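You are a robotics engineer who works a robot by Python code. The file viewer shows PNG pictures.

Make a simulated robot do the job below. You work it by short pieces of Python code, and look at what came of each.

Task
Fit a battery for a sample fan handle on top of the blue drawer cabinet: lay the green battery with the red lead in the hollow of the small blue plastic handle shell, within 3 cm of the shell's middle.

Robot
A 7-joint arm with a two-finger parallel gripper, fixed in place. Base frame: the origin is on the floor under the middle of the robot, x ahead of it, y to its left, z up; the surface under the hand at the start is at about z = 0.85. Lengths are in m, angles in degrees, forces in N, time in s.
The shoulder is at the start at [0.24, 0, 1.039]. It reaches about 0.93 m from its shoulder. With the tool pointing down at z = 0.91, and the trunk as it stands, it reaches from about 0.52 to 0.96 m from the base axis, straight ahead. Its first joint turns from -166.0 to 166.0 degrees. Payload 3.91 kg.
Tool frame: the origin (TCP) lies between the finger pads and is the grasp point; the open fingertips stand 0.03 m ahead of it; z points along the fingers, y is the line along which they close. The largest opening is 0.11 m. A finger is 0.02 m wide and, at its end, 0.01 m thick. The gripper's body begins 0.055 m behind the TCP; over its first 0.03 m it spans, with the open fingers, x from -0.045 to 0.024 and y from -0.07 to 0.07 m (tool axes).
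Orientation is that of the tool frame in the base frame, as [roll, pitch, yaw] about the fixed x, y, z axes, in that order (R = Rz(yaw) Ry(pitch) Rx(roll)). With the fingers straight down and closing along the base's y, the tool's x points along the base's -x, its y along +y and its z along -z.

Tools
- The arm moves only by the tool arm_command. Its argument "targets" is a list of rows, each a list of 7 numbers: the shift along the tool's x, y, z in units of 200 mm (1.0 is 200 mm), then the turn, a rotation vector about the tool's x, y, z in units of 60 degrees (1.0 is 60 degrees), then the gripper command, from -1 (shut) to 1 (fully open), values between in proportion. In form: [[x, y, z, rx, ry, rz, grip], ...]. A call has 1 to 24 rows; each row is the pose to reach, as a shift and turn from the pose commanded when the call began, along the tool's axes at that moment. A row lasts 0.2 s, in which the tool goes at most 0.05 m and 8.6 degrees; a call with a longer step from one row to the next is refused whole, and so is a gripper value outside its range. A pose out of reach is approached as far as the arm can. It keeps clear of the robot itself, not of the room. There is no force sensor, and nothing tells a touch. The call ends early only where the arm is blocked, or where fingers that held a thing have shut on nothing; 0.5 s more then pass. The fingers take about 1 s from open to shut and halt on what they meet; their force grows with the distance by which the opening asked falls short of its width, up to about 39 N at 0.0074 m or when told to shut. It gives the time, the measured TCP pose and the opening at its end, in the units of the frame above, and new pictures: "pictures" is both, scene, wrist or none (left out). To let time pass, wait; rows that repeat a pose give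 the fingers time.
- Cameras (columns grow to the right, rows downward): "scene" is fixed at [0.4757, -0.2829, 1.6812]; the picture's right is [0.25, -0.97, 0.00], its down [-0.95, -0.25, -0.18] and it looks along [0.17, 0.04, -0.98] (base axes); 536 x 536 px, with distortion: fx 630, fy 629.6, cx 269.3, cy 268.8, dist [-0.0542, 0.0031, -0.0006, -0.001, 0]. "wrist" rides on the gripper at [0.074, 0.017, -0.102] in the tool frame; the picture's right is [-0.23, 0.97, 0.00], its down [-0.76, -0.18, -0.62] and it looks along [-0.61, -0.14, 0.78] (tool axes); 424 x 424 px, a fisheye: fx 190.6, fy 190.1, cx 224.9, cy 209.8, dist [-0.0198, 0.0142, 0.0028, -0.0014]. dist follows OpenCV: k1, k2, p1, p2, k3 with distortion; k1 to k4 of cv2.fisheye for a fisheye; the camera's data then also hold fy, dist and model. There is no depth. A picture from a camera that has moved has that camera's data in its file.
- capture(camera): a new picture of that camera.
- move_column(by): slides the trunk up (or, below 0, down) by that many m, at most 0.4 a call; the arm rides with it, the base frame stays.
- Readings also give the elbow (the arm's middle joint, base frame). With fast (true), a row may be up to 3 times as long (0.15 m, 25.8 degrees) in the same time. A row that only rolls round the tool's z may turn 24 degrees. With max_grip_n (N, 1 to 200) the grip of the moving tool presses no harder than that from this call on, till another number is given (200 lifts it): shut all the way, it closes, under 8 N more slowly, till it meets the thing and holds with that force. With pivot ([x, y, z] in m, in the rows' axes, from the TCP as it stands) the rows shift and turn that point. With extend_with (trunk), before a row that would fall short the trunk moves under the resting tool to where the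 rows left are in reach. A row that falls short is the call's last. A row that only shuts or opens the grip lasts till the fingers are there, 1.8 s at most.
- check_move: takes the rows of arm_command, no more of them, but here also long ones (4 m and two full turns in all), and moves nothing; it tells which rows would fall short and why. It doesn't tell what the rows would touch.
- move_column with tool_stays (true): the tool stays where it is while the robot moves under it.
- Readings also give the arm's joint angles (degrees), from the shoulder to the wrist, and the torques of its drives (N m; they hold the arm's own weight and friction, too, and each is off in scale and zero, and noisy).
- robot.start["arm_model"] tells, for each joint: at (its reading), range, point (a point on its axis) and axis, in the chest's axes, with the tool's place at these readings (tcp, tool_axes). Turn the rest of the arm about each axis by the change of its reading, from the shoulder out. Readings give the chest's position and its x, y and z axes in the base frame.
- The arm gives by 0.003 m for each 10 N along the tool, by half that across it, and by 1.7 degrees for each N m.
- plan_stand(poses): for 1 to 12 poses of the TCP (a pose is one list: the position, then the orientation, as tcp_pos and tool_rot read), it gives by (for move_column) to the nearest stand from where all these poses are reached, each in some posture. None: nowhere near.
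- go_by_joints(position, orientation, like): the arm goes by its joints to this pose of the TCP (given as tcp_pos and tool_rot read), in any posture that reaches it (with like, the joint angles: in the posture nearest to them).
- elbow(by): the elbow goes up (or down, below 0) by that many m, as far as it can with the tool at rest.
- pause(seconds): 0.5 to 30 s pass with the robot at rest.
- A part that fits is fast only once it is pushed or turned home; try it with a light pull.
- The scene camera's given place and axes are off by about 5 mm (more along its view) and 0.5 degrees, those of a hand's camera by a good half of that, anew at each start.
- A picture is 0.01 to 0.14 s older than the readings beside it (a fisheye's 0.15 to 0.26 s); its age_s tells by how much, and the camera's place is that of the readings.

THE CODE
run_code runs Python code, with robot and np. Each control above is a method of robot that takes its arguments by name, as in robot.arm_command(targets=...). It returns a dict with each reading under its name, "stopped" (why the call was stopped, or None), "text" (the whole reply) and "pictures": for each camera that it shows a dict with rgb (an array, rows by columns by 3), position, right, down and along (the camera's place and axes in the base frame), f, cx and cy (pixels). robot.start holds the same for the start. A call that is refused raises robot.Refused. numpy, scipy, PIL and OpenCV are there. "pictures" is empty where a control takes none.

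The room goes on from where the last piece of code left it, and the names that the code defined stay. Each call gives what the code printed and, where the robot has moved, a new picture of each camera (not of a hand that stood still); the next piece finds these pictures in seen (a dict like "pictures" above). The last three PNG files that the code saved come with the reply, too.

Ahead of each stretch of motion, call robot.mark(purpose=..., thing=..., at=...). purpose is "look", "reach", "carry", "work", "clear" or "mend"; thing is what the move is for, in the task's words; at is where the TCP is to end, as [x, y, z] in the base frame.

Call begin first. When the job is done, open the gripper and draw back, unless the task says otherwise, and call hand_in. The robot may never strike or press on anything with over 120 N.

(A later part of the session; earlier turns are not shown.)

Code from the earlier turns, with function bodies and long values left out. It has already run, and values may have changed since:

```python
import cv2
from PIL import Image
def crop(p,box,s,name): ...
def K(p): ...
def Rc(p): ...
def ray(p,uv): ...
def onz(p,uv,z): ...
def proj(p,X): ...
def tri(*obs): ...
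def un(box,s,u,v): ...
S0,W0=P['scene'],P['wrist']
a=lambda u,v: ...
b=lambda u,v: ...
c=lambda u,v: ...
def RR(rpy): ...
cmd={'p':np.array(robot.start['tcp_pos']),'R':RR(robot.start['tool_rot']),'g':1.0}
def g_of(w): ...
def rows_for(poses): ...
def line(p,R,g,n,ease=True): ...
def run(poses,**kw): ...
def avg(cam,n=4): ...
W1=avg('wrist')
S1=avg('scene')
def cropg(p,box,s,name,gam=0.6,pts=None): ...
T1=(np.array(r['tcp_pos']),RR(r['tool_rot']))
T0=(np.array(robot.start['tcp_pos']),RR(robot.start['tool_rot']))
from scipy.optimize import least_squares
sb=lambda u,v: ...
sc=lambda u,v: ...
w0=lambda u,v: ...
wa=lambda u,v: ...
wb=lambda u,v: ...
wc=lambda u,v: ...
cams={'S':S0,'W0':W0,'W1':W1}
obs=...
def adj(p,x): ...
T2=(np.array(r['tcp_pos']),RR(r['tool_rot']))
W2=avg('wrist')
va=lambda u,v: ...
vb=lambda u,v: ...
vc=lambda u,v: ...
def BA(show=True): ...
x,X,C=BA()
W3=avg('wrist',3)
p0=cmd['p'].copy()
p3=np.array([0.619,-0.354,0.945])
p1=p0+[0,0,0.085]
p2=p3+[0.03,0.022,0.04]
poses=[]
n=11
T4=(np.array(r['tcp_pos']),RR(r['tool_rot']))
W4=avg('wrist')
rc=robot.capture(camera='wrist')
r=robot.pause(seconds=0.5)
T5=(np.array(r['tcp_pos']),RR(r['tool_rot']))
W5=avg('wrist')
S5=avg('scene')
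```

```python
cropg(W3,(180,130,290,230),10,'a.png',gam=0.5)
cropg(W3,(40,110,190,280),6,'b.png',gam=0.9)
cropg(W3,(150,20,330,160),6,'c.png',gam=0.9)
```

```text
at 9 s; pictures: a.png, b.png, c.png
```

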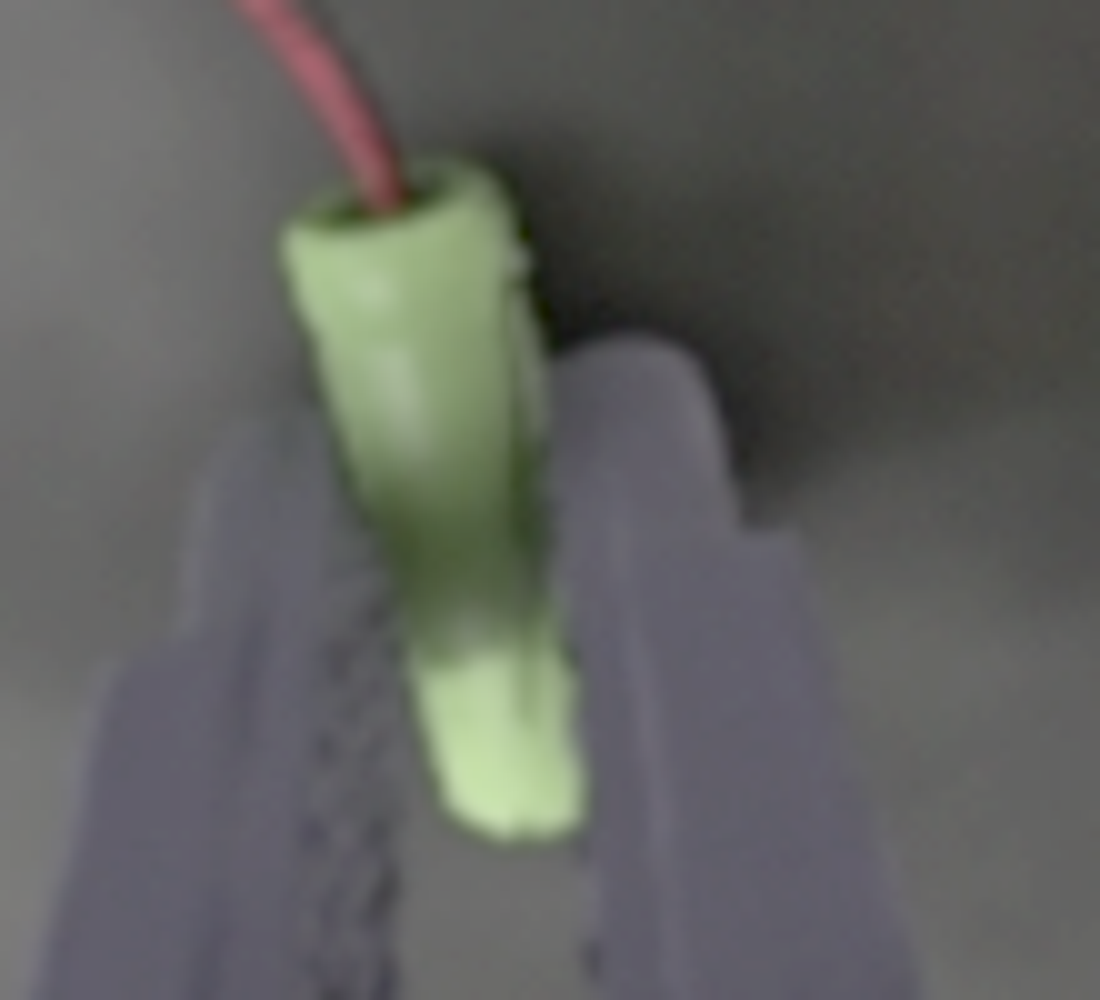

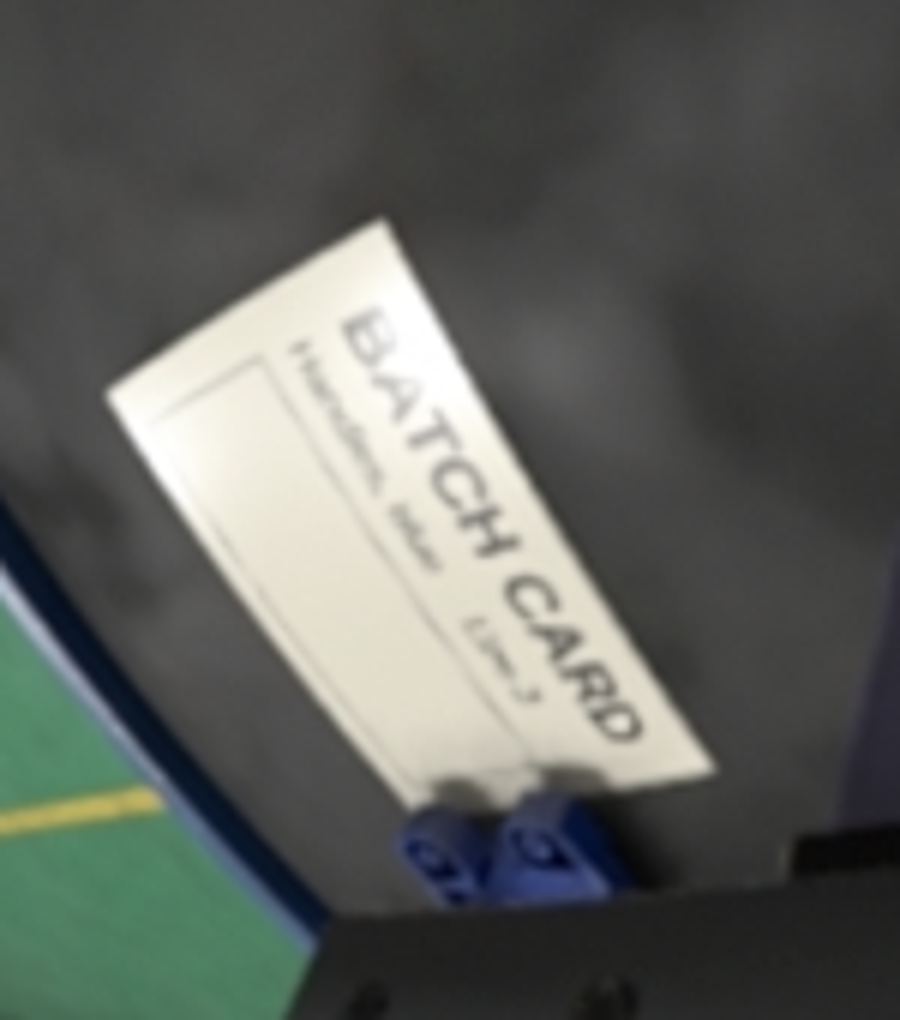

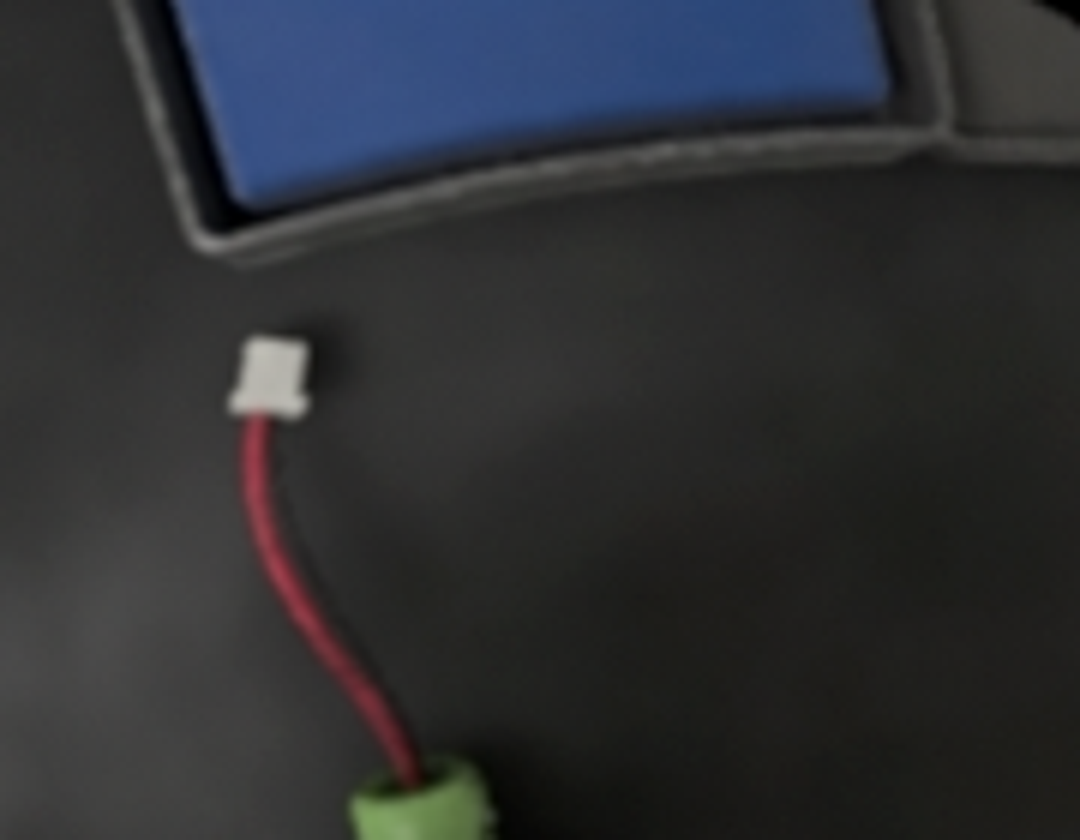

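```python
cropg(W5,(175,100,275,200),11,'d.png',gam=0.7)
cropg(W4,(175,100,275,200),11,'e.png',gam=0.7)
cropg(S5,(290,250,350,310),16,'f.png',gam=0.8)
```

```text
at 9 s; pictures: d.png, e.png, f.png
```

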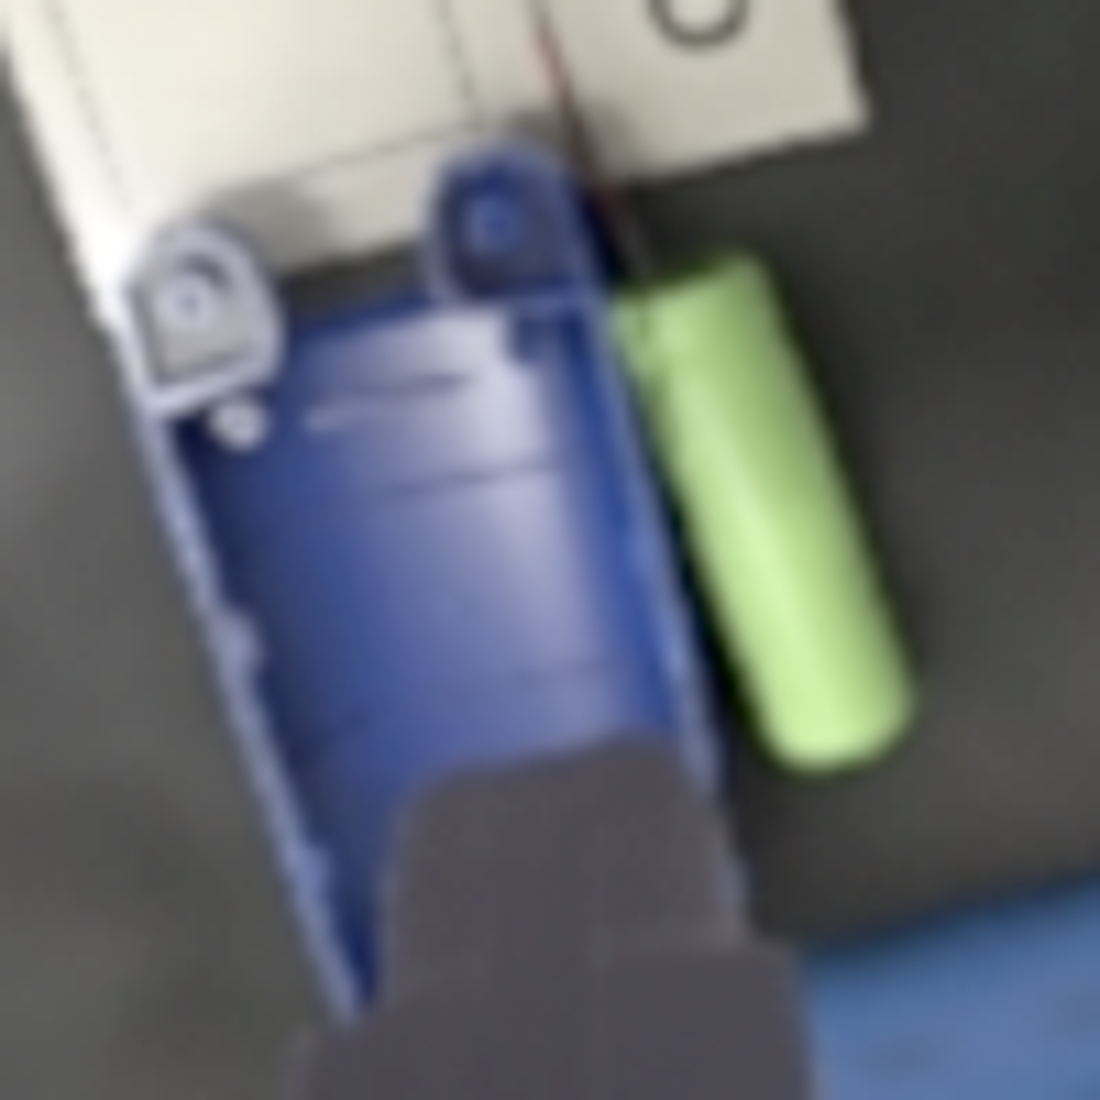

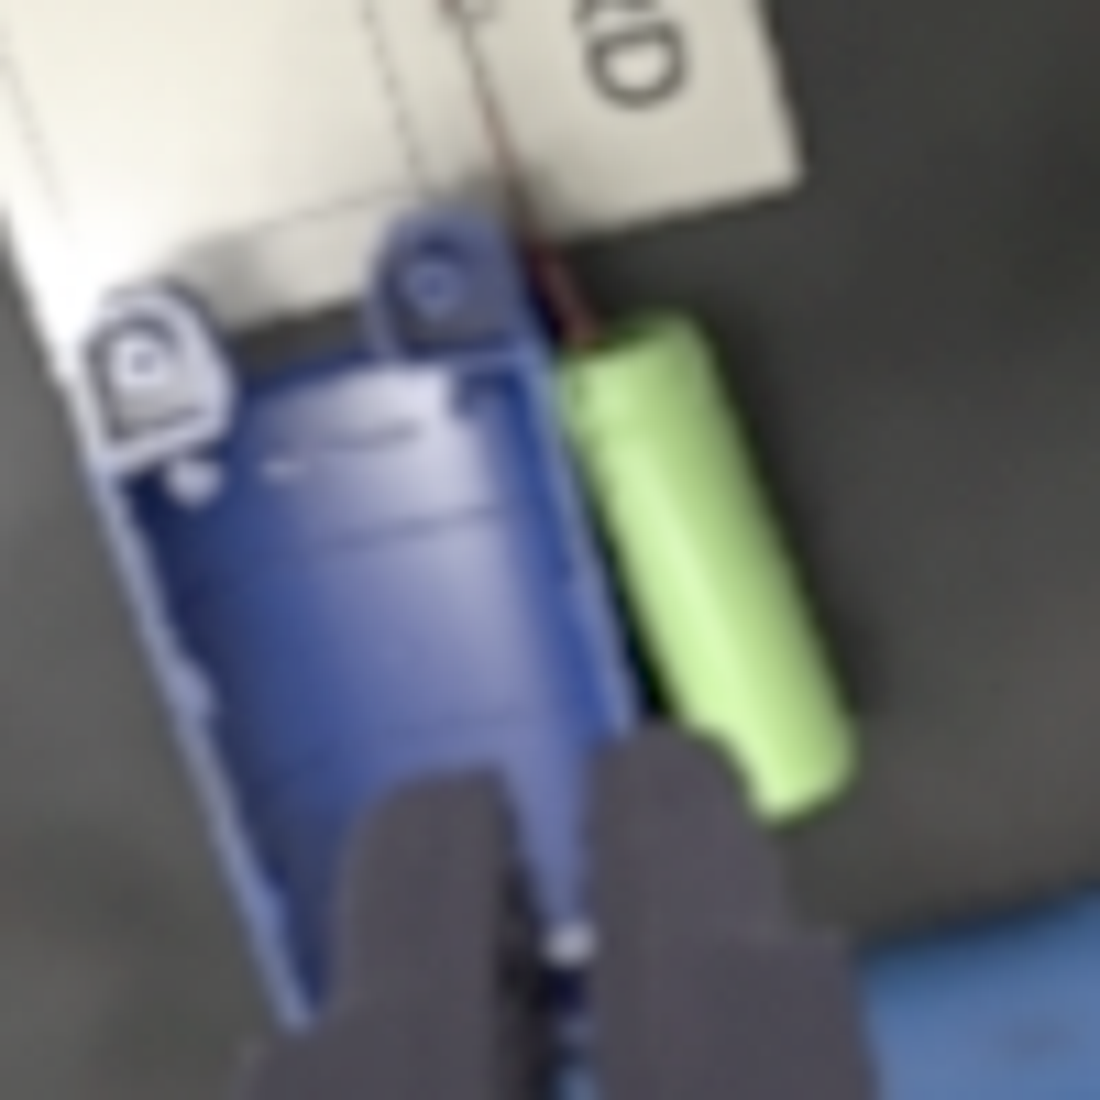

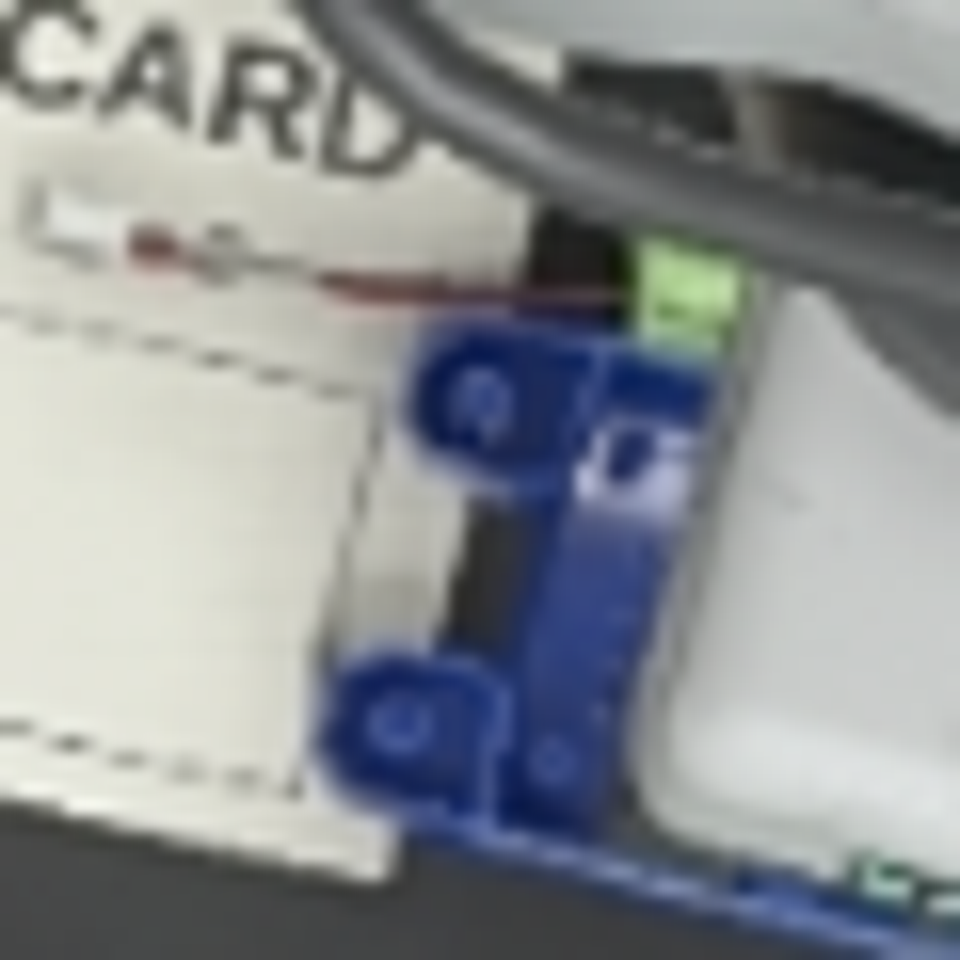

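```python
ua=lambda u,v:un((175,100),11,u,v); ub=lambda u,v:un((130,0),6,u,v); ta=lambda u,v:un((180,130),10,u,v)
cams['S']=S1; cams['W3']=W3; cams['W5']=W5
for n,uv in dict(cFL=vb(385,216),cNL=vb(104,393),cFR=vb(718,771),e1=vb(537,847),e2=vb(428,857),pNR=vc(240,212),pFR=vc(891,102)).items(): obs[n]['W3']=uv
for n,uv in dict(cFL=ub(581,102),cNL=ub(135,247),cFR=ub(744,666),cNR=ua(95,325),e1=ua(493,225),e2=ua(190,302)).items(): obs[n]['W5']=uv
sh=lambda u,v:un((305,262),14,u,v)
obs['tabN1']={'S':sh(480,612),'W5':ua(240,645)}
obs['tabN2']={'S':sh(742,685),'W5':ua(318,875)}
obs['rimNL']={'S':sh(213,560),'W5':ua(152,412)}
obs['rimFL']={'S':sh(322,133),'W5':ua(595,297)}
obs['post2']={'S':sh(272,497),'W5':ua(238,423)}
tips=[('W0',T0,0.1101,-1,w0(275,272)),('W0',T0,0.1101,1,w0(997,127)),('W5',T5,0.0,1,ua(556,752))]
CT=np.array([0.0743,0.017,-0.1016])
RT=T0[1].inv().as_matrix()@Rc(W0)
WT=dict(W0); WT['position']=CT; WT['right'],WT['down'],WT['along']=RT.T   # wrist camera in the tool frame
def BA(show=True,use_tips=True):
    names=list(obs); wk=[k for k in cams if k[0]=='W']; n0=16+6*len(wk)
    x0=np.concatenate([np.zeros(n0)]+[tri(*[(cams[k],uv) for k,uv in obs[n].items()])[0] for n in names]); x0[n0-1]=0.85
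    def getC(x):
        C={'S':adj(cams['S'],x[:6])}
        for i,k in enumerate(wk): C[k]=adj(cams[k],x[6:12]+x[15+6*i:21+6*i])
        return C
    idx={k:[i for i,n in enumerate(names) if k in obs[n]] for k in cams}
    UV={k:np.array([obs[names[i]][k] for i in idx[k]]) for k in cams}
    SG={k:np.array([0.2 if names[i][0]=='m' else 0.6 for i in idx[k]])[:,None] for k in cams}
    flat=[i for i,n in enumerate(names) if n[0] in 'cm']
    def f(x):
        C=getC(x)
        res=[x[:3]/[.004,.004,.008],x[3:6]/np.radians(.5),x[6:9]/[.002,.002,.004],x[9:12]/np.radians(.3),x[12:15]/[.002,.0007,.002]]
        for i,k in enumerate(wk):
            st=k in('W1','W2')
            res+= [x[15+6*i:18+6*i]/(.003 if st else .0008),x[18+6*i:21+6*i]/np.radians(.5 if st else .12)]
        XX=x[n0:].reshape(-1,3); X=dict(zip(names,XX))
        for k in cams: res.append(((proj(C[k],XX[idx[k]])-UV[k])/SG[k]).ravel())
        res.append((XX[flat,2]-x[n0-1])/.0002)
        zs=np.array([X[n][2] for n in('pFL','pFR','pNR','pNL')]);res.append((zs-zs.mean())/.0005)
        if use_tips:
            for k,T,w,s,uv in tips: res.append((proj(adj(WT,x[6:12]),[.01+x[12],s*(w/2+x[13]),.03+x[14]])[0]-uv)/0.8)
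        return np.concatenate(res)
    s=least_squares(f,x0,x_scale=1e-3,loss='soft_l1',f_scale=2); x=s.x
    sd=np.sqrt(np.diag(np.linalg.inv(s.jac.T@s.jac)))
    X=dict(zip(names,x[n0:].reshape(-1,3)))
    print('cost',s.cost,len(s.fun)-len(x),'scene',x[:3],np.degrees(x[3:6]),'wrist',x[6:9],np.degrees(x[9:12]),'tip',x[12:15],'maxres',abs(s.fun).max(),'card z',x[n0-1],sd[n0-1])
    if show:
        for i,k in enumerate(wk): print(k,Rc(cams[k])@x[15+6*i:18+6*i],np.degrees(x[18+6*i:21+6*i]))
        for n,e in zip(names,sd[n0:].reshape(-1,3)):
            if n[0]!='m': print(n,X[n],e)
    return x,X,getC(x)
BA(False,False)
x,X,C=BA()
def ortho(p,xr,yr,z,res=0.0004):
    xs=np.arange(xr[0],xr[1],res); ys=np.arange(yr[1],yr[0],-res)
    G=np.stack([*np.meshgrid(xs,ys),np.full((len(ys),len(xs)),z)],-1)
    uv=proj(p,G.reshape(-1,3)).reshape(len(ys),len(xs),2).astype(np.float32)
    return cv2.remap(p['rgb'],uv[...,0],uv[...,1],cv2.INTER_CUBIC)
zc=X['cFL'][2]
O={k:ortho(C[k],(0.58,0.68),(-0.33,-0.195),zc) for k in C}
Image.fromarray(np.hstack(list(O.values()))).save('a.png');print(list(O))
```

```text
cost 12.291302226929098 86 scene [-0.0001 -0.0013 -0.0047] [ 0.3722  0.0589 -0.0358] wrist [-0.0011  0.0013  0.0082] [-0.1071  0.0613  0.1659] tip [ 0.  0. -0.] maxres 2.0597169115713867 card z 0.8500842676461988 0.003534207149448216
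cost 13.557042111917188 92 scene [-0.0001 -0.0012 -0.0027] [ 0.3351  0.0669 -0.0964] wrist [-0.0014  0.0004  0.0099] [-0.0623  0.0817  0.0899] tip [-0.0002  0.0006 -0.0008] maxres 2.4848501758008172 card z 0.8482546593338657 0.0022937099641174717
W0 [0.0001 0.     0.    ] [-0.0092  0.0251  0.0089]
W1 [-0.0018  0.0014 -0.0009] [-0.0538  0.203  -0.3079]
W2 [-0.0004  0.      0.0017] [ 0.0613 -0.1412  0.0128]
W3 [-0.0002  0.0004 -0.0001] [ 0.0278 -0.0283  0.0065]
W5 [ 0.0002 -0.0005  0.    ] [-0.0308  0.0071  0.041 ]
cFL [ 0.6661 -0.2055  0.8482] [0.0008 0.0011 0.0023]
cFR [ 0.6692 -0.3121  0.8483] [0.0008 0.0012 0.0023]
cNR [ 0.5931 -0.314   0.8483] [0.0009 0.0012 0.0023]
cNL [ 0.5902 -0.2077  0.8483] [0.0009 0.0011 0.0023]
plug [ 0.7481 -0.1878  0.8534] [0.0009 0.0013 0.0028]
pNR [ 0.7538 -0.1705  0.8597] [0.0009 0.0013 0.0027]
pFR [ 0.817  -0.1701  0.8598] [0.0013 0.0015 0.0028]
pFL [ 0.8177 -0.0699  0.8597] [0.0017 0.0018 0.0028]
pNL [ 0.7546 -0.0698  0.8597] [0.0015 0.0017 0.0028]
b1 [ 0.751  -0.2363  0.8542] [0.0009 0.0013 0.0027]
b2 [ 0.7499 -0.2859  0.8549] [0.0009 0.0014 0.0026]
e1 [ 0.6332 -0.312   0.8607] [0.0009 0.0012 0.0024]
e2 [ 0.6051 -0.3116  0.861 ] [0.0009 0.0012 0.0025]
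T [0.6163 0.048  0.8629] [0.0027 0.0041 0.0089]
tabN1 [ 0.5996 -0.346   0.8616] [0.001  0.0014 0.0033]
tabN2 [ 0.5994 -0.3718  0.8625] [0.001  0.0015 0.0032]
rimNL [ 0.5983 -0.3209  0.8605] [0.001  0.0013 0.0034]
rimFL [ 0.6406 -0.3208  0.8601] [0.0009 0.0014 0.0044]
post2 [ 0.6056 -0.3246  0.8594] [0.001  0.0013 0.0035]
['S', 'W0', 'W1', 'W2', 'W3', 'W5']
at 9 s; pictures: a.png
```

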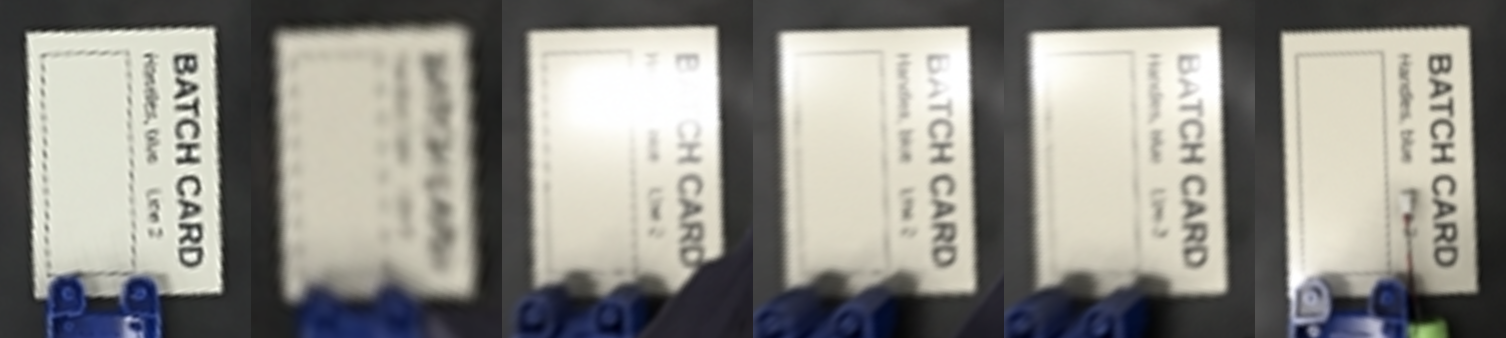

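```python
# sub-pixel matches of the card's print
def hp(im):
    g=np.log(im.astype(np.float32).mean(2)+20); return cv2.GaussianBlur(g,(0,0),2.5)-cv2.GaussianBlur(g,(0,0),7)
patches={'m1':(0.6535,-0.228,0.008,0.015),'m2':(0.6545,-0.255,0.008,0.015),'m3':(0.6565,-0.285,0.007,0.015),'m4':(0.636,-0.226,0.011,0.014),'m5':(0.637,-0.250,0.011,0.012)}
for n,(px,py,hx,hy) in patches.items():
    m=0.006; xr=(px-hx-m,px+hx+m); yr=(py-hy-m,py+hy+m)
    ref=hp(ortho(C['S'],xr,yr,zc))[15:-15,15:-15]; ob={'S':proj(C['S'],[px,py,zc])[0]}
    for k in ('W0','W1','W2','W3','W5'):
        im=hp(ortho(C[k],xr,yr,zc)); cc=cv2.matchTemplate(im,ref,cv2.TM_CCOEFF_NORMED)
        j,i=np.unravel_index(cc[7:-7,7:-7].argmax(),cc[7:-7,7:-7].shape); j+=7;i+=7
        di=0.5*(cc[j,i-1]-cc[j,i+1])/(cc[j,i-1]-2*cc[j,i]+cc[j,i+1]); dj=0.5*(cc[j-1,i]-cc[j+1,i])/(cc[j-1,i]-2*cc[j,i]+cc[j+1,i])
        d=np.array([(i+di-15),-(j+dj-15),0])*0.0004
        if cc[j,i]>0.78: ob[k]=proj(C[k],np.array([px,py,zc])+d)[0]
        print(n,k,round(float(cc[j,i]),2),d[:2]*1000,end=' | ')
    print()
    if len(ob)>1: obs[n]=ob
import inspect
def BA2(pa=0.02,use_tips=True):
    names=list(obs); wk=[k for k in cams if k[0]=='W']; n0=17+6*len(wk)
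    x0=np.concatenate([np.zeros(n0)]+[tri(*[(cams[k],uv) for k,uv in obs[n].items()])[0] for n in names]); x0[n0-1]=0.85
    def fs(p,s): q=dict(p);q['f']=p['f']*(1+s);q['fy']=p['fy']*(1+s);return q
    def getC(x):
        C={'S':adj(cams['S'],x[:6]),'WT':fs(adj(WT,x[6:12]),x[n0-2])}
        for i,k in enumerate(wk): C[k]=fs(adj(cams[k],x[6:12]+x[15+6*i:21+6*i]),x[n0-2])
        return C
    idx={k:[i for i,n in enumerate(names) if k in obs[n]] for k in cams}
    UV={k:np.array([obs[names[i]][k] for i in idx[k]]) for k in cams}
    SG={k:np.array([0.2 if names[i][0]=='m' else 0.7 for i in idx[k]])[:,None] for k in cams}
    flat=[i for i,n in enumerate(names) if n[0] in 'cm']
    def f(x):
        C=getC(x)
        res=[x[:3]/[.004,.004,.012],x[3:6]/np.radians(.5),x[6:9]/[.0025,.0025,pa],x[9:12]/np.radians(.3),x[12:15]/[.002,.0005,.0007],[x[n0-2]/0.003]]
        for i,k in enumerate(wk):
            st=k in('W1','W2')
            res+= [x[15+6*i:18+6*i]/(.003 if st else .0008),x[18+6*i:21+6*i]/np.radians(.5 if st else .12)]
        XX=x[n0:].reshape(-1,3); X=dict(zip(names,XX))
        for k in cams: res.append(((proj(C[k],XX[idx[k]])-UV[k])/SG[k]).ravel())
        res.append((XX[flat,2]-x[n0-1])/.0002)
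        zs=np.array([X[n][2] for n in('pFL','pFR','pNR','pNL')]);res.append((zs-zs.mean())/.0005)
        if use_tips:
            for k,T,w,s,uv in tips: res.append((proj(C['WT'],[.01+x[12],s*(w/2+x[13]),.03+x[14]])[0]-uv)/0.8)
        return np.concatenate(res)
    s=least_squares(f,x0,x_scale=1e-3,loss='soft_l1',f_scale=2); x=s.x
    sd=np.sqrt(np.diag(np.linalg.inv(s.jac.T@s.jac)))
    X=dict(zip(names,x[n0:].reshape(-1,3)))
    print('cost',round(s.cost,1),len(s.fun)-len(x),'scene',x[:3],np.degrees(x[3:6]),'wrist',x[6:9],np.degrees(x[9:12]),'f',x[n0-2].round(4),'tip',x[12:15],'card z',x[n0-1].round(4),sd[n0-1].round(4))
    return x,X,getC(x)
BA2(0.02,False);BA2(0.004);x,X,C=BA2(0.01)
for n in X: print(n,X[n])
zc=X['cFL'][2]; zb=zc+0.0065
for n,uv in dict(lead_l=(612,298),lead_r=(758,258),tail_l=(770,748),tail_r=(915,698)).items(): print(n,onz(C['W5'],ua(*uv),zb))
```

```text
m1 W0 0.58 [-0.1966 -0.1001] | m1 W1 0.56 [-0.078   0.3463] | m1 W2 0.83 [-0.1335  0.1102] | m1 W3 0.87 [-0.2198 -0.0652] | m1 W5 0.98 [-0.1669 -0.0318] | 
m2 W0 0.56 [-0.5315 -0.1753] | m2 W1 0.88 [-0.2149  0.3177] | m2 W2 0.96 [0.1716 0.233 ] | m2 W3 0.97 [0.1074 0.0594] | m2 W5 0.98 [-0.0717  0.1303] | 
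m3 W0 0.55 [0.1923 0.0843] | m3 W1 0.85 [-0.457   0.2889] | m3 W2 0.93 [0.1699 0.2183] | m3 W3 0.94 [0.132  0.0334] | m3 W5 0.97 [-0.0472  0.2062] | 
m4 W0 0.82 [-0.1063 -0.5301] | m4 W1 0.52 [0.0223 0.4623] | m4 W2 0.96 [0.0246 0.2436] | m4 W3 0.96 [0.0114 0.0744] | m4 W5 0.96 [-0.2052  0.1139] | 
m5 W0 0.78 [ 0.0454 -0.7524] | m5 W1 0.85 [-0.1737 -0.006 ] | m5 W2 0.96 [0.1745 0.0647] | m5 W3 0.96 [ 0.0621 -0.0588] | m5 W5 0.98 [-0.0927 -0.0026] | 
cost 10.0 126 scene [ 0.0002 -0.0012 -0.0011] [ 0.3089  0.106  -0.0083] wrist [-0.0008  0.      0.0122] [-0.0218 -0.0348  0.2018] f 0.0003 tip [-0.  0. -0.] card z 0.8462 0.0042
cost 14.0 132 scene [ 0.0001 -0.0012 -0.002 ] [ 0.3156  0.0723 -0.1384] wrist [-0.0014  0.      0.0107] [-0.0469  0.0789  0.1015] f 0.0009 tip [-0.0003  0.0004 -0.0001] card z 0.8474 0.0017
cost 11.7 132 scene [ 0.0002 -0.0012 -0.0013] [ 0.3046  0.0852 -0.1168] wrist [-0.0013 -0.      0.0115] [-0.025   0.0507  0.1097] f 0.0004 tip [-0.0004  0.0003 -0.    ] card z 0.8468 0.0017
cFL [ 0.666  -0.2061  0.8468]
cFR [ 0.6691 -0.3127  0.8468]
cNR [ 0.5931 -0.3145  0.8468]
cNL [ 0.5902 -0.2083  0.8468]
plug [ 0.748  -0.1884  0.8519]
pNR [ 0.7537 -0.1711  0.858 ]
pFR [ 0.817  -0.1707  0.8581]
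pFL [ 0.8176 -0.0704  0.858 ]
pNL [ 0.7545 -0.0702  0.858 ]
b1 [ 0.751  -0.2369  0.8528]
b2 [ 0.7499 -0.2864  0.8536]
e1 [ 0.6332 -0.3126  0.8594]
e2 [ 0.6051 -0.3122  0.8596]
T [0.6157 0.0466 0.8635]
tabN1 [ 0.5995 -0.3466  0.8602]
tabN2 [ 0.5994 -0.3724  0.8611]
rimNL [ 0.5983 -0.3215  0.8591]
rimFL [ 0.6405 -0.3214  0.8587]
post2 [ 0.6055 -0.3252  0.858 ]
m1 [ 0.6533 -0.2286  0.8469]
m2 [ 0.6544 -0.2555  0.8468]
m3 [ 0.6564 -0.2855  0.8468]
m4 [ 0.6358 -0.2265  0.8468]
m5 [ 0.6369 -0.2507  0.8468]
lead_l [ 0.6419 -0.3232  0.8533]
lead_r [ 0.6559 -0.3222  0.8533]
tail_l [ 0.6471 -0.3733  0.8533]
tail_r [ 0.6628 -0.3708  0.8533]
at 9 s; pictures: none, as the robot has not moved
```

```python
cmd['p']=np.array([0.6326,-0.3437,0.9557]); cmd['R']=RR([179.8,-0.05,89.8]); cmd['g']=-1
RT_=RR([190,0,97.3]); yt=RT_.apply([0,1,0]); zt=RT_.apply([0,0,1]); u=np.array([np.cos(np.radians(7.3)),np.sin(np.radians(7.3)),0])
c0=np.array([0.652,-0.349,0.8535]); rb=0.0071
def rollpose(d,delta,s0=0.009): return c0+u*d-(rb+0.03-delta)*zt-(s0-d)*yt
tgt=rollpose(0,0)+[0,0,0.004]; print(tgt)
robot.mark(purpose='mend',thing='green battery with the red lead',at=list(map(float,tgt)))
poses=line(tgt+[0,0,0.002],RT_,g_of(0.005),5); poses=[(p,R,g_of(0.005)) for p,R,g in poses]+[(tgt,RT_,g_of(0.005))]
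print(robot.check_move(targets=rows_for(poses))['text'])
r=run(poses)
def wadj(p):
    return adj(p,x[6:12])
def tcp_from_cam(W,r): return W['position']-RR(r['tool_rot']).apply(CT)
W6=avg('wrist'); print(tcp_from_cam(W6,r))
cropg(W6,(160,110,290,240),8,'a.png',gam=0.6)
```

```text
[ 0.6496 -0.3493  0.8956]
every row is in reach
clock: 10.9
tcp_pos: [0.6491, -0.3504, 0.8963]
tool_rot: [-170.2, 0.0, 97.2]
grip_width: 0.0039
joint angles: [-6.2, 92.6, 83.4, 88.2, -102.3, -96.7, -0.8]
joint torques: [0.61, 16.29, -9.3, 0.59, -0.09, 0.11, -0.01]
elbow: [0.6001, 0.0031, 1.0558]
joints allow a turn about the tool's z of: [170.0, -180.0]
trunk travel left (down, up): [-0.554, 0.129]
chest position: [0.1405, 0.0005, 1.0346]
chest axes: [[1.0, 0.0, -0.0001], [0.0, 1.0, 0.0], [0.0001, 0.0, 1.0]]
[ 0.6504 -0.35    0.8965]
at 11 s; pictures: scene, wrist, a.png
```

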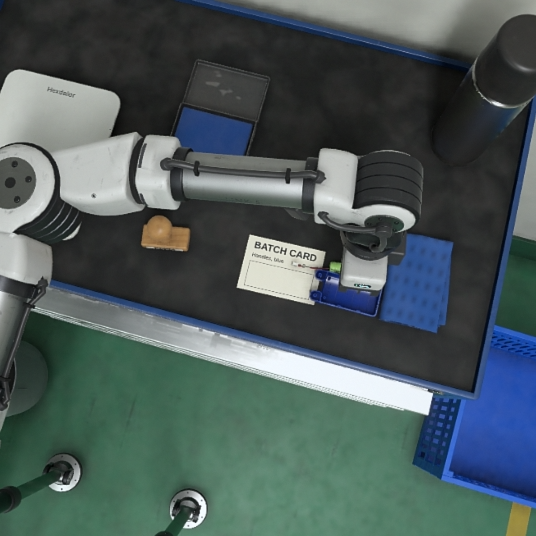

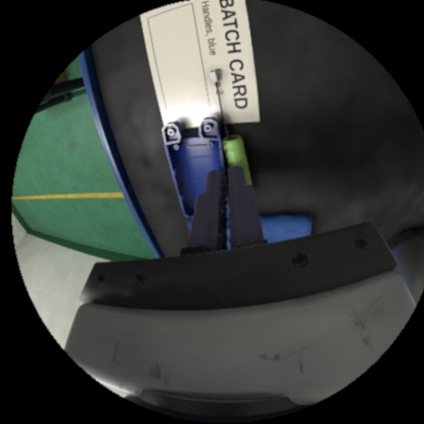

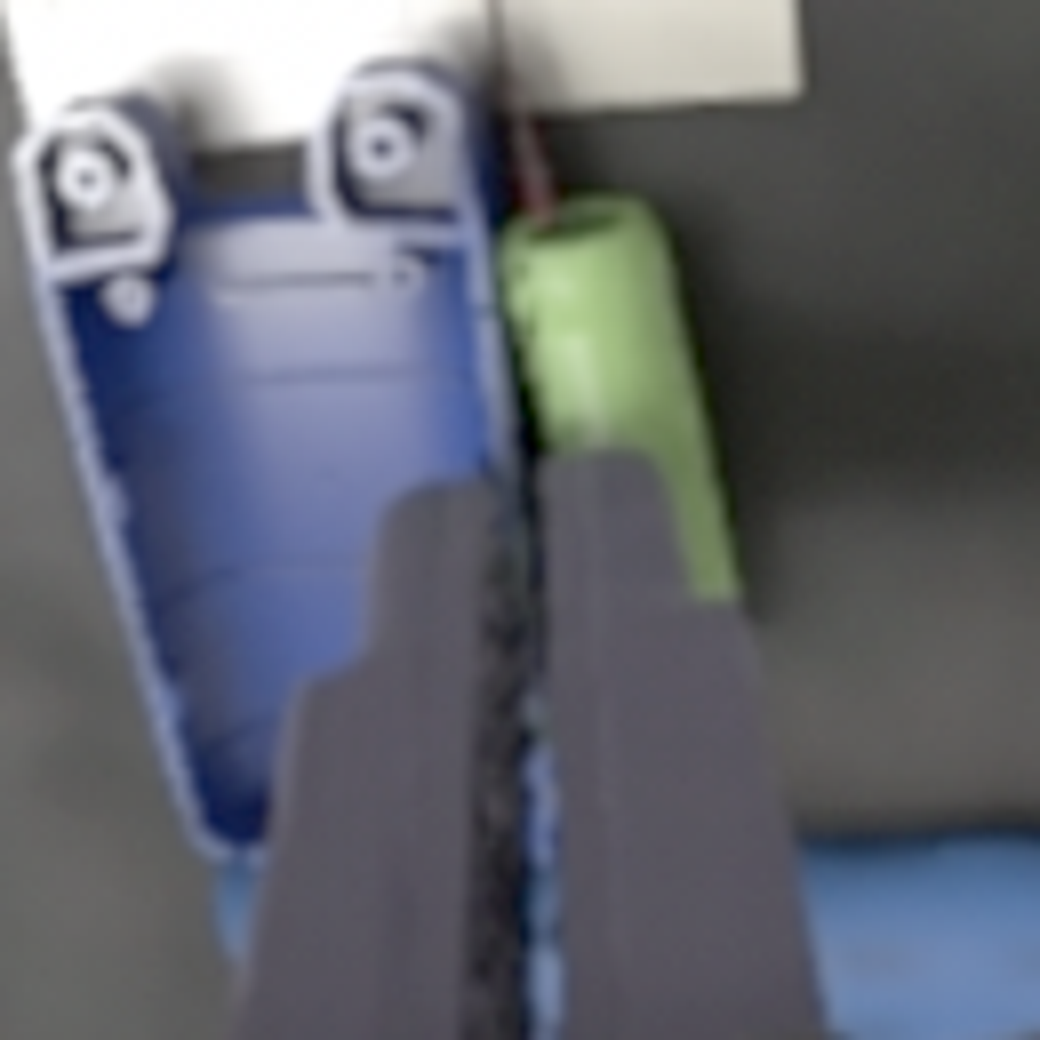

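```python
bl=np.array([0.6487,-0.3227,0.8535]); bt=np.array([0.655,-0.372,0.8535])
def circ(c,ux,n=12): return [c+rb*(np.cos(a_)*ux+np.sin(a_)*np.array([0,0,1])) for a_ in np.linspace(0,2*np.pi,n,endpoint=False)]
pts=list(proj(wadj(W6),circ(bl,u)+circ(bl+0.33*(bt-bl),u)+[X['e1'],X['e2'],X['cFR'],X['rimFL'],X['rimNL']]))+list(proj(C['WT'],[[.01,yy,.03] for yy in(-.012,-.002,.002,.012)]))
cropg(W6,(160,110,270,200),10,'a.png',gam=0.6,pts=pts)
```

```text
at 11 s; pictures: a.png
```

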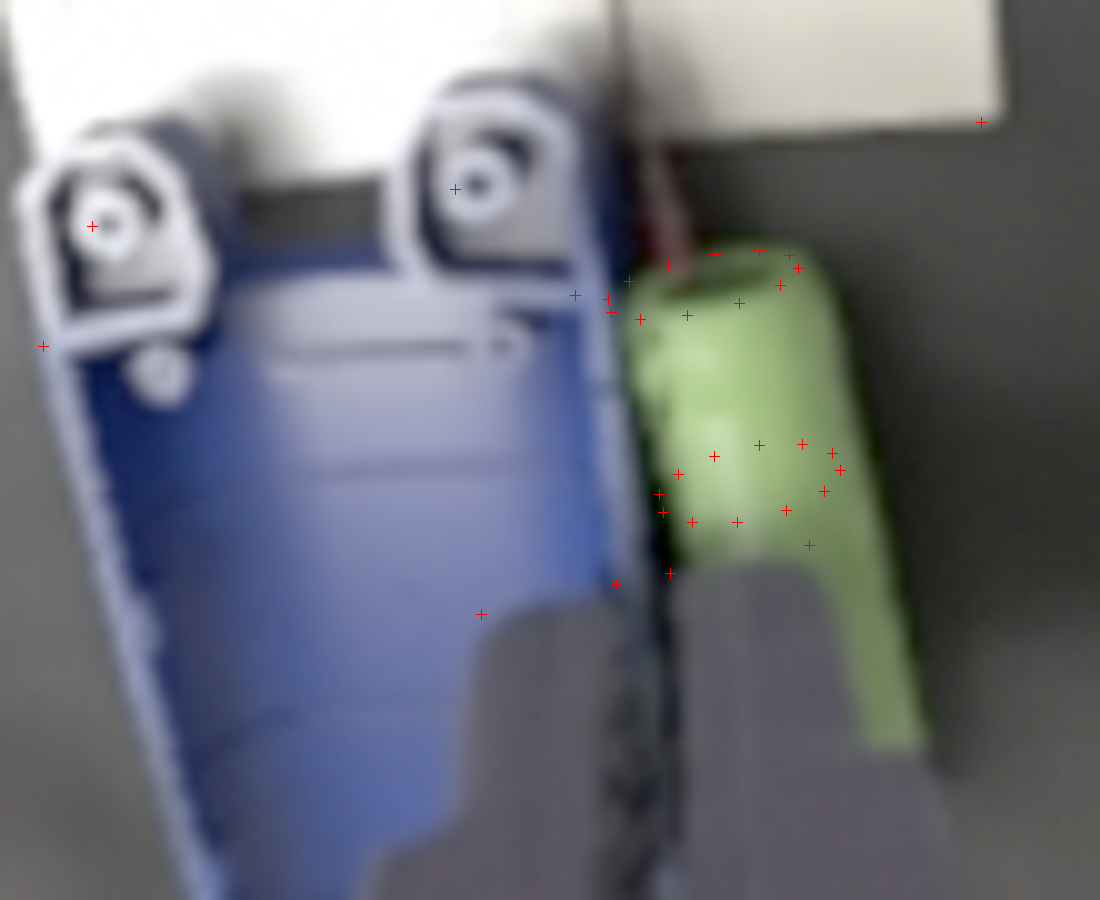

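```python
g=cmd['g']; s0=0.008; dl=0.0026
poses=[(rollpose(0,-0.0005,s0),RT_,g),(rollpose(0,dl,s0),RT_,g)]+[(rollpose(d,dl,s0),RT_,g) for d in (0.0012,0.0035,0.006,0.0085,0.011,0.0132,0.0145)]
robot.mark(purpose='mend',thing='green battery with the red lead',at=list(map(float,poses[-1][0])))
r=run(poses); print(cmd['p'])
W7=avg('wrist'); S7=avg('scene',2); print(tcp_from_cam(W7,r))
cropg(W7,(130,60,290,220),6,'a.png',gam=0.6,pts=proj(wadj(W7),circ(bl+0.0145*u,u)+[X['e1'],X['e2'],X['cFR']]))
cropg(S7,(280,235,400,325),9,'b.png',gam=0.8)
```

```text
clock: 13.4
tcp_pos: [0.6783, -0.3458, 0.8898]
tool_rot: [-169.9, 0.0, 97.0]
grip_width: 0.01
joint angles: [-5.5, 91.7, 83.5, 82.8, -100.9, -97.5, 4.3]
joint torques: [-0.17, 15.31, -6.88, -0.62, 0.67, 0.06, 0.01]
elbow: [0.6004, -0.0003, 1.0475]
joints allow a turn about the tool's z of: [160.0, -180.0]
trunk travel left (down, up): [-0.55, 0.133]
chest position: [0.1399, 0.001, 1.0345]
chest axes: [[1.0, 0.0, 0.0006], [0.0, 1.0, -0.0002], [-0.0006, 0.0002, 1.0]]
[ 0.6787 -0.3456  0.8863]
[ 0.6785 -0.3463  0.8893]
at 13 s; pictures: scene, wrist, a.png, b.png
```

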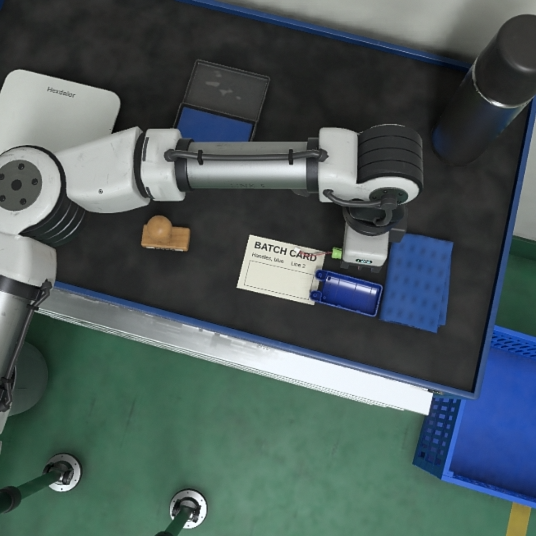

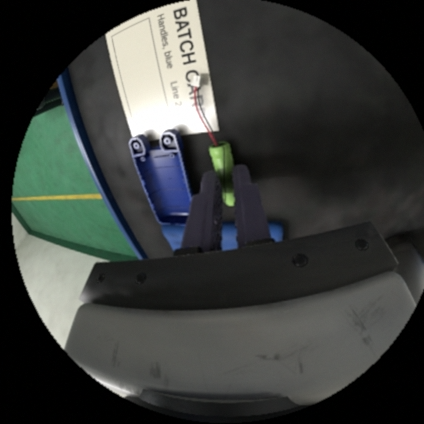

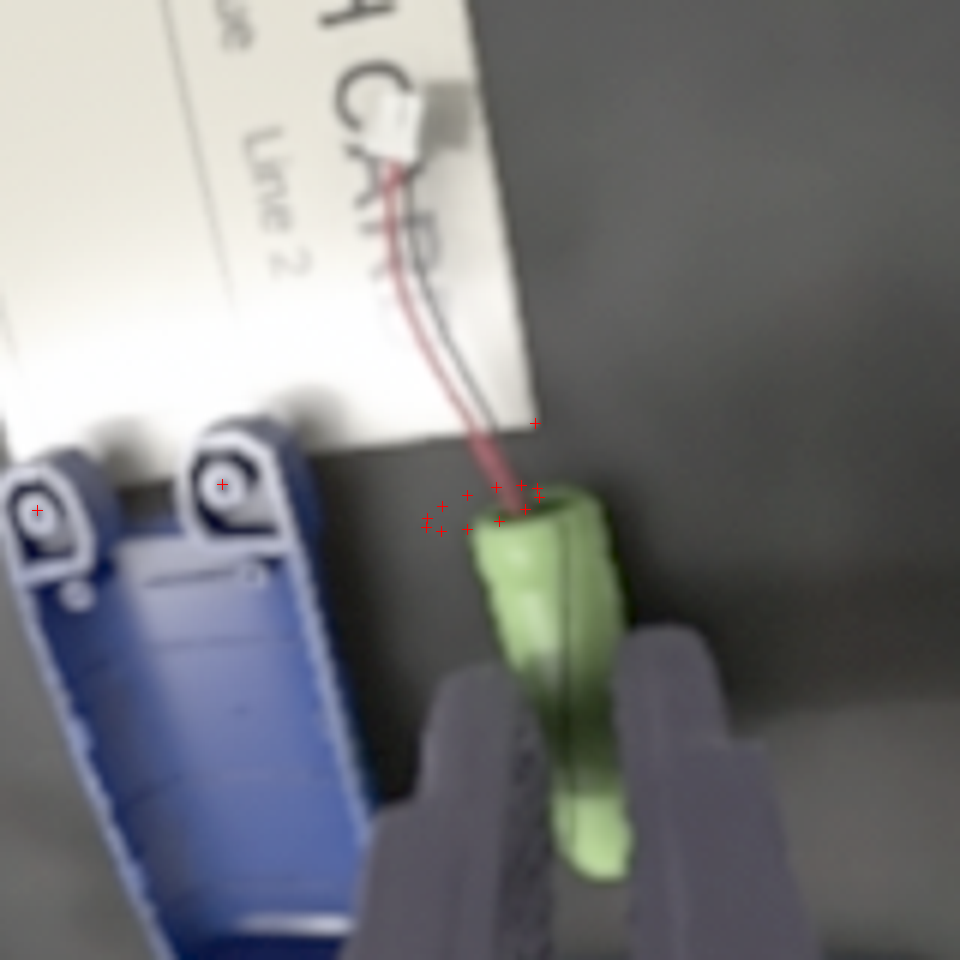

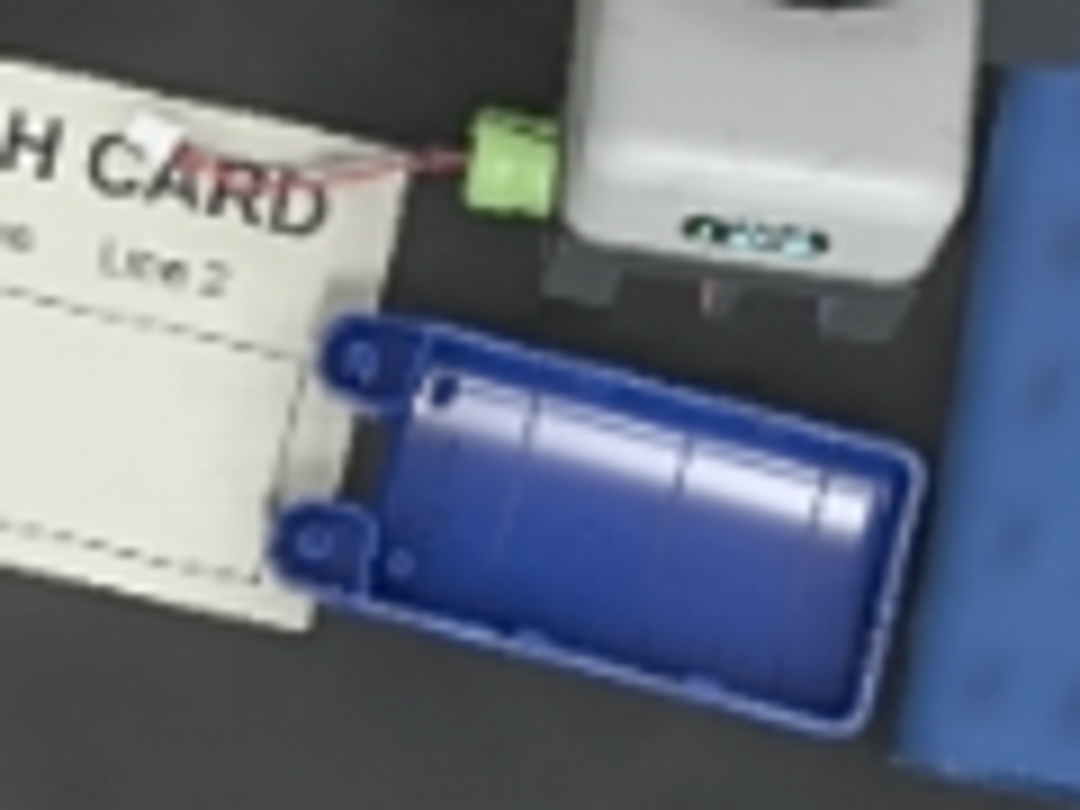

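```python
bc=np.array([0.6724,-0.3458,0.0])
def tipose(tilt,ztip,yaw=97.3,c=bc):
    R=RR([180+tilt,0,yaw]); return np.array([c[0]+0.00008*tilt,c[1],ztip])-R.apply([0,0,0.03]),R
go=g_of(0.028)
poses=[(*tipose(10,0.8595),go),(*tipose(8,0.8612),go),(*tipose(5,0.8615),go),(*tipose(2,0.8605),go),(*tipose(0,0.856),go),(*tipose(0,0.851),go),(*tipose(0,0.8482),go),(*tipose(0,0.847),go)]
robot.mark(purpose='mend',thing='green battery with the red lead',at=list(map(float,poses[-1][0])))
r=run(poses); print(cmd['p'])
W8=avg('wrist'); print(tcp_from_cam(W8,r))
cropg(W8,(120,70,300,250),6,'a.png',gam=0.6,pts=proj(wadj(W8),[X['e1'],X['e2'],X['cFR']]))
```

```text
clock: 15.2
tcp_pos: [0.6718, -0.3468, 0.8804]
tool_rot: [179.8, 0.2, 96.9]
grip_width: 0.0282
joint angles: [-6.8, 94.2, 86.6, 90.7, -94.2, -93.1, -1.1]
joint torques: [0.09, 13.45, -6.74, 0.81, 0.0, -0.33, -0.05]
elbow: [0.6007, 0.0093, 1.0604]
joints allow a turn about the tool's z of: [170.0, -170.0]
trunk travel left (down, up): [-0.55, 0.133]
chest position: [0.1395, 0.0002, 1.0327]
chest axes: [[1.0, 0.0, 0.0003], [0.0, 1.0, -0.0001], [-0.0003, 0.0001, 1.0]]
[ 0.6724 -0.3458  0.877 ]
[ 0.6717 -0.346   0.8798]
at 15 s; pictures: scene, wrist, a.png
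```

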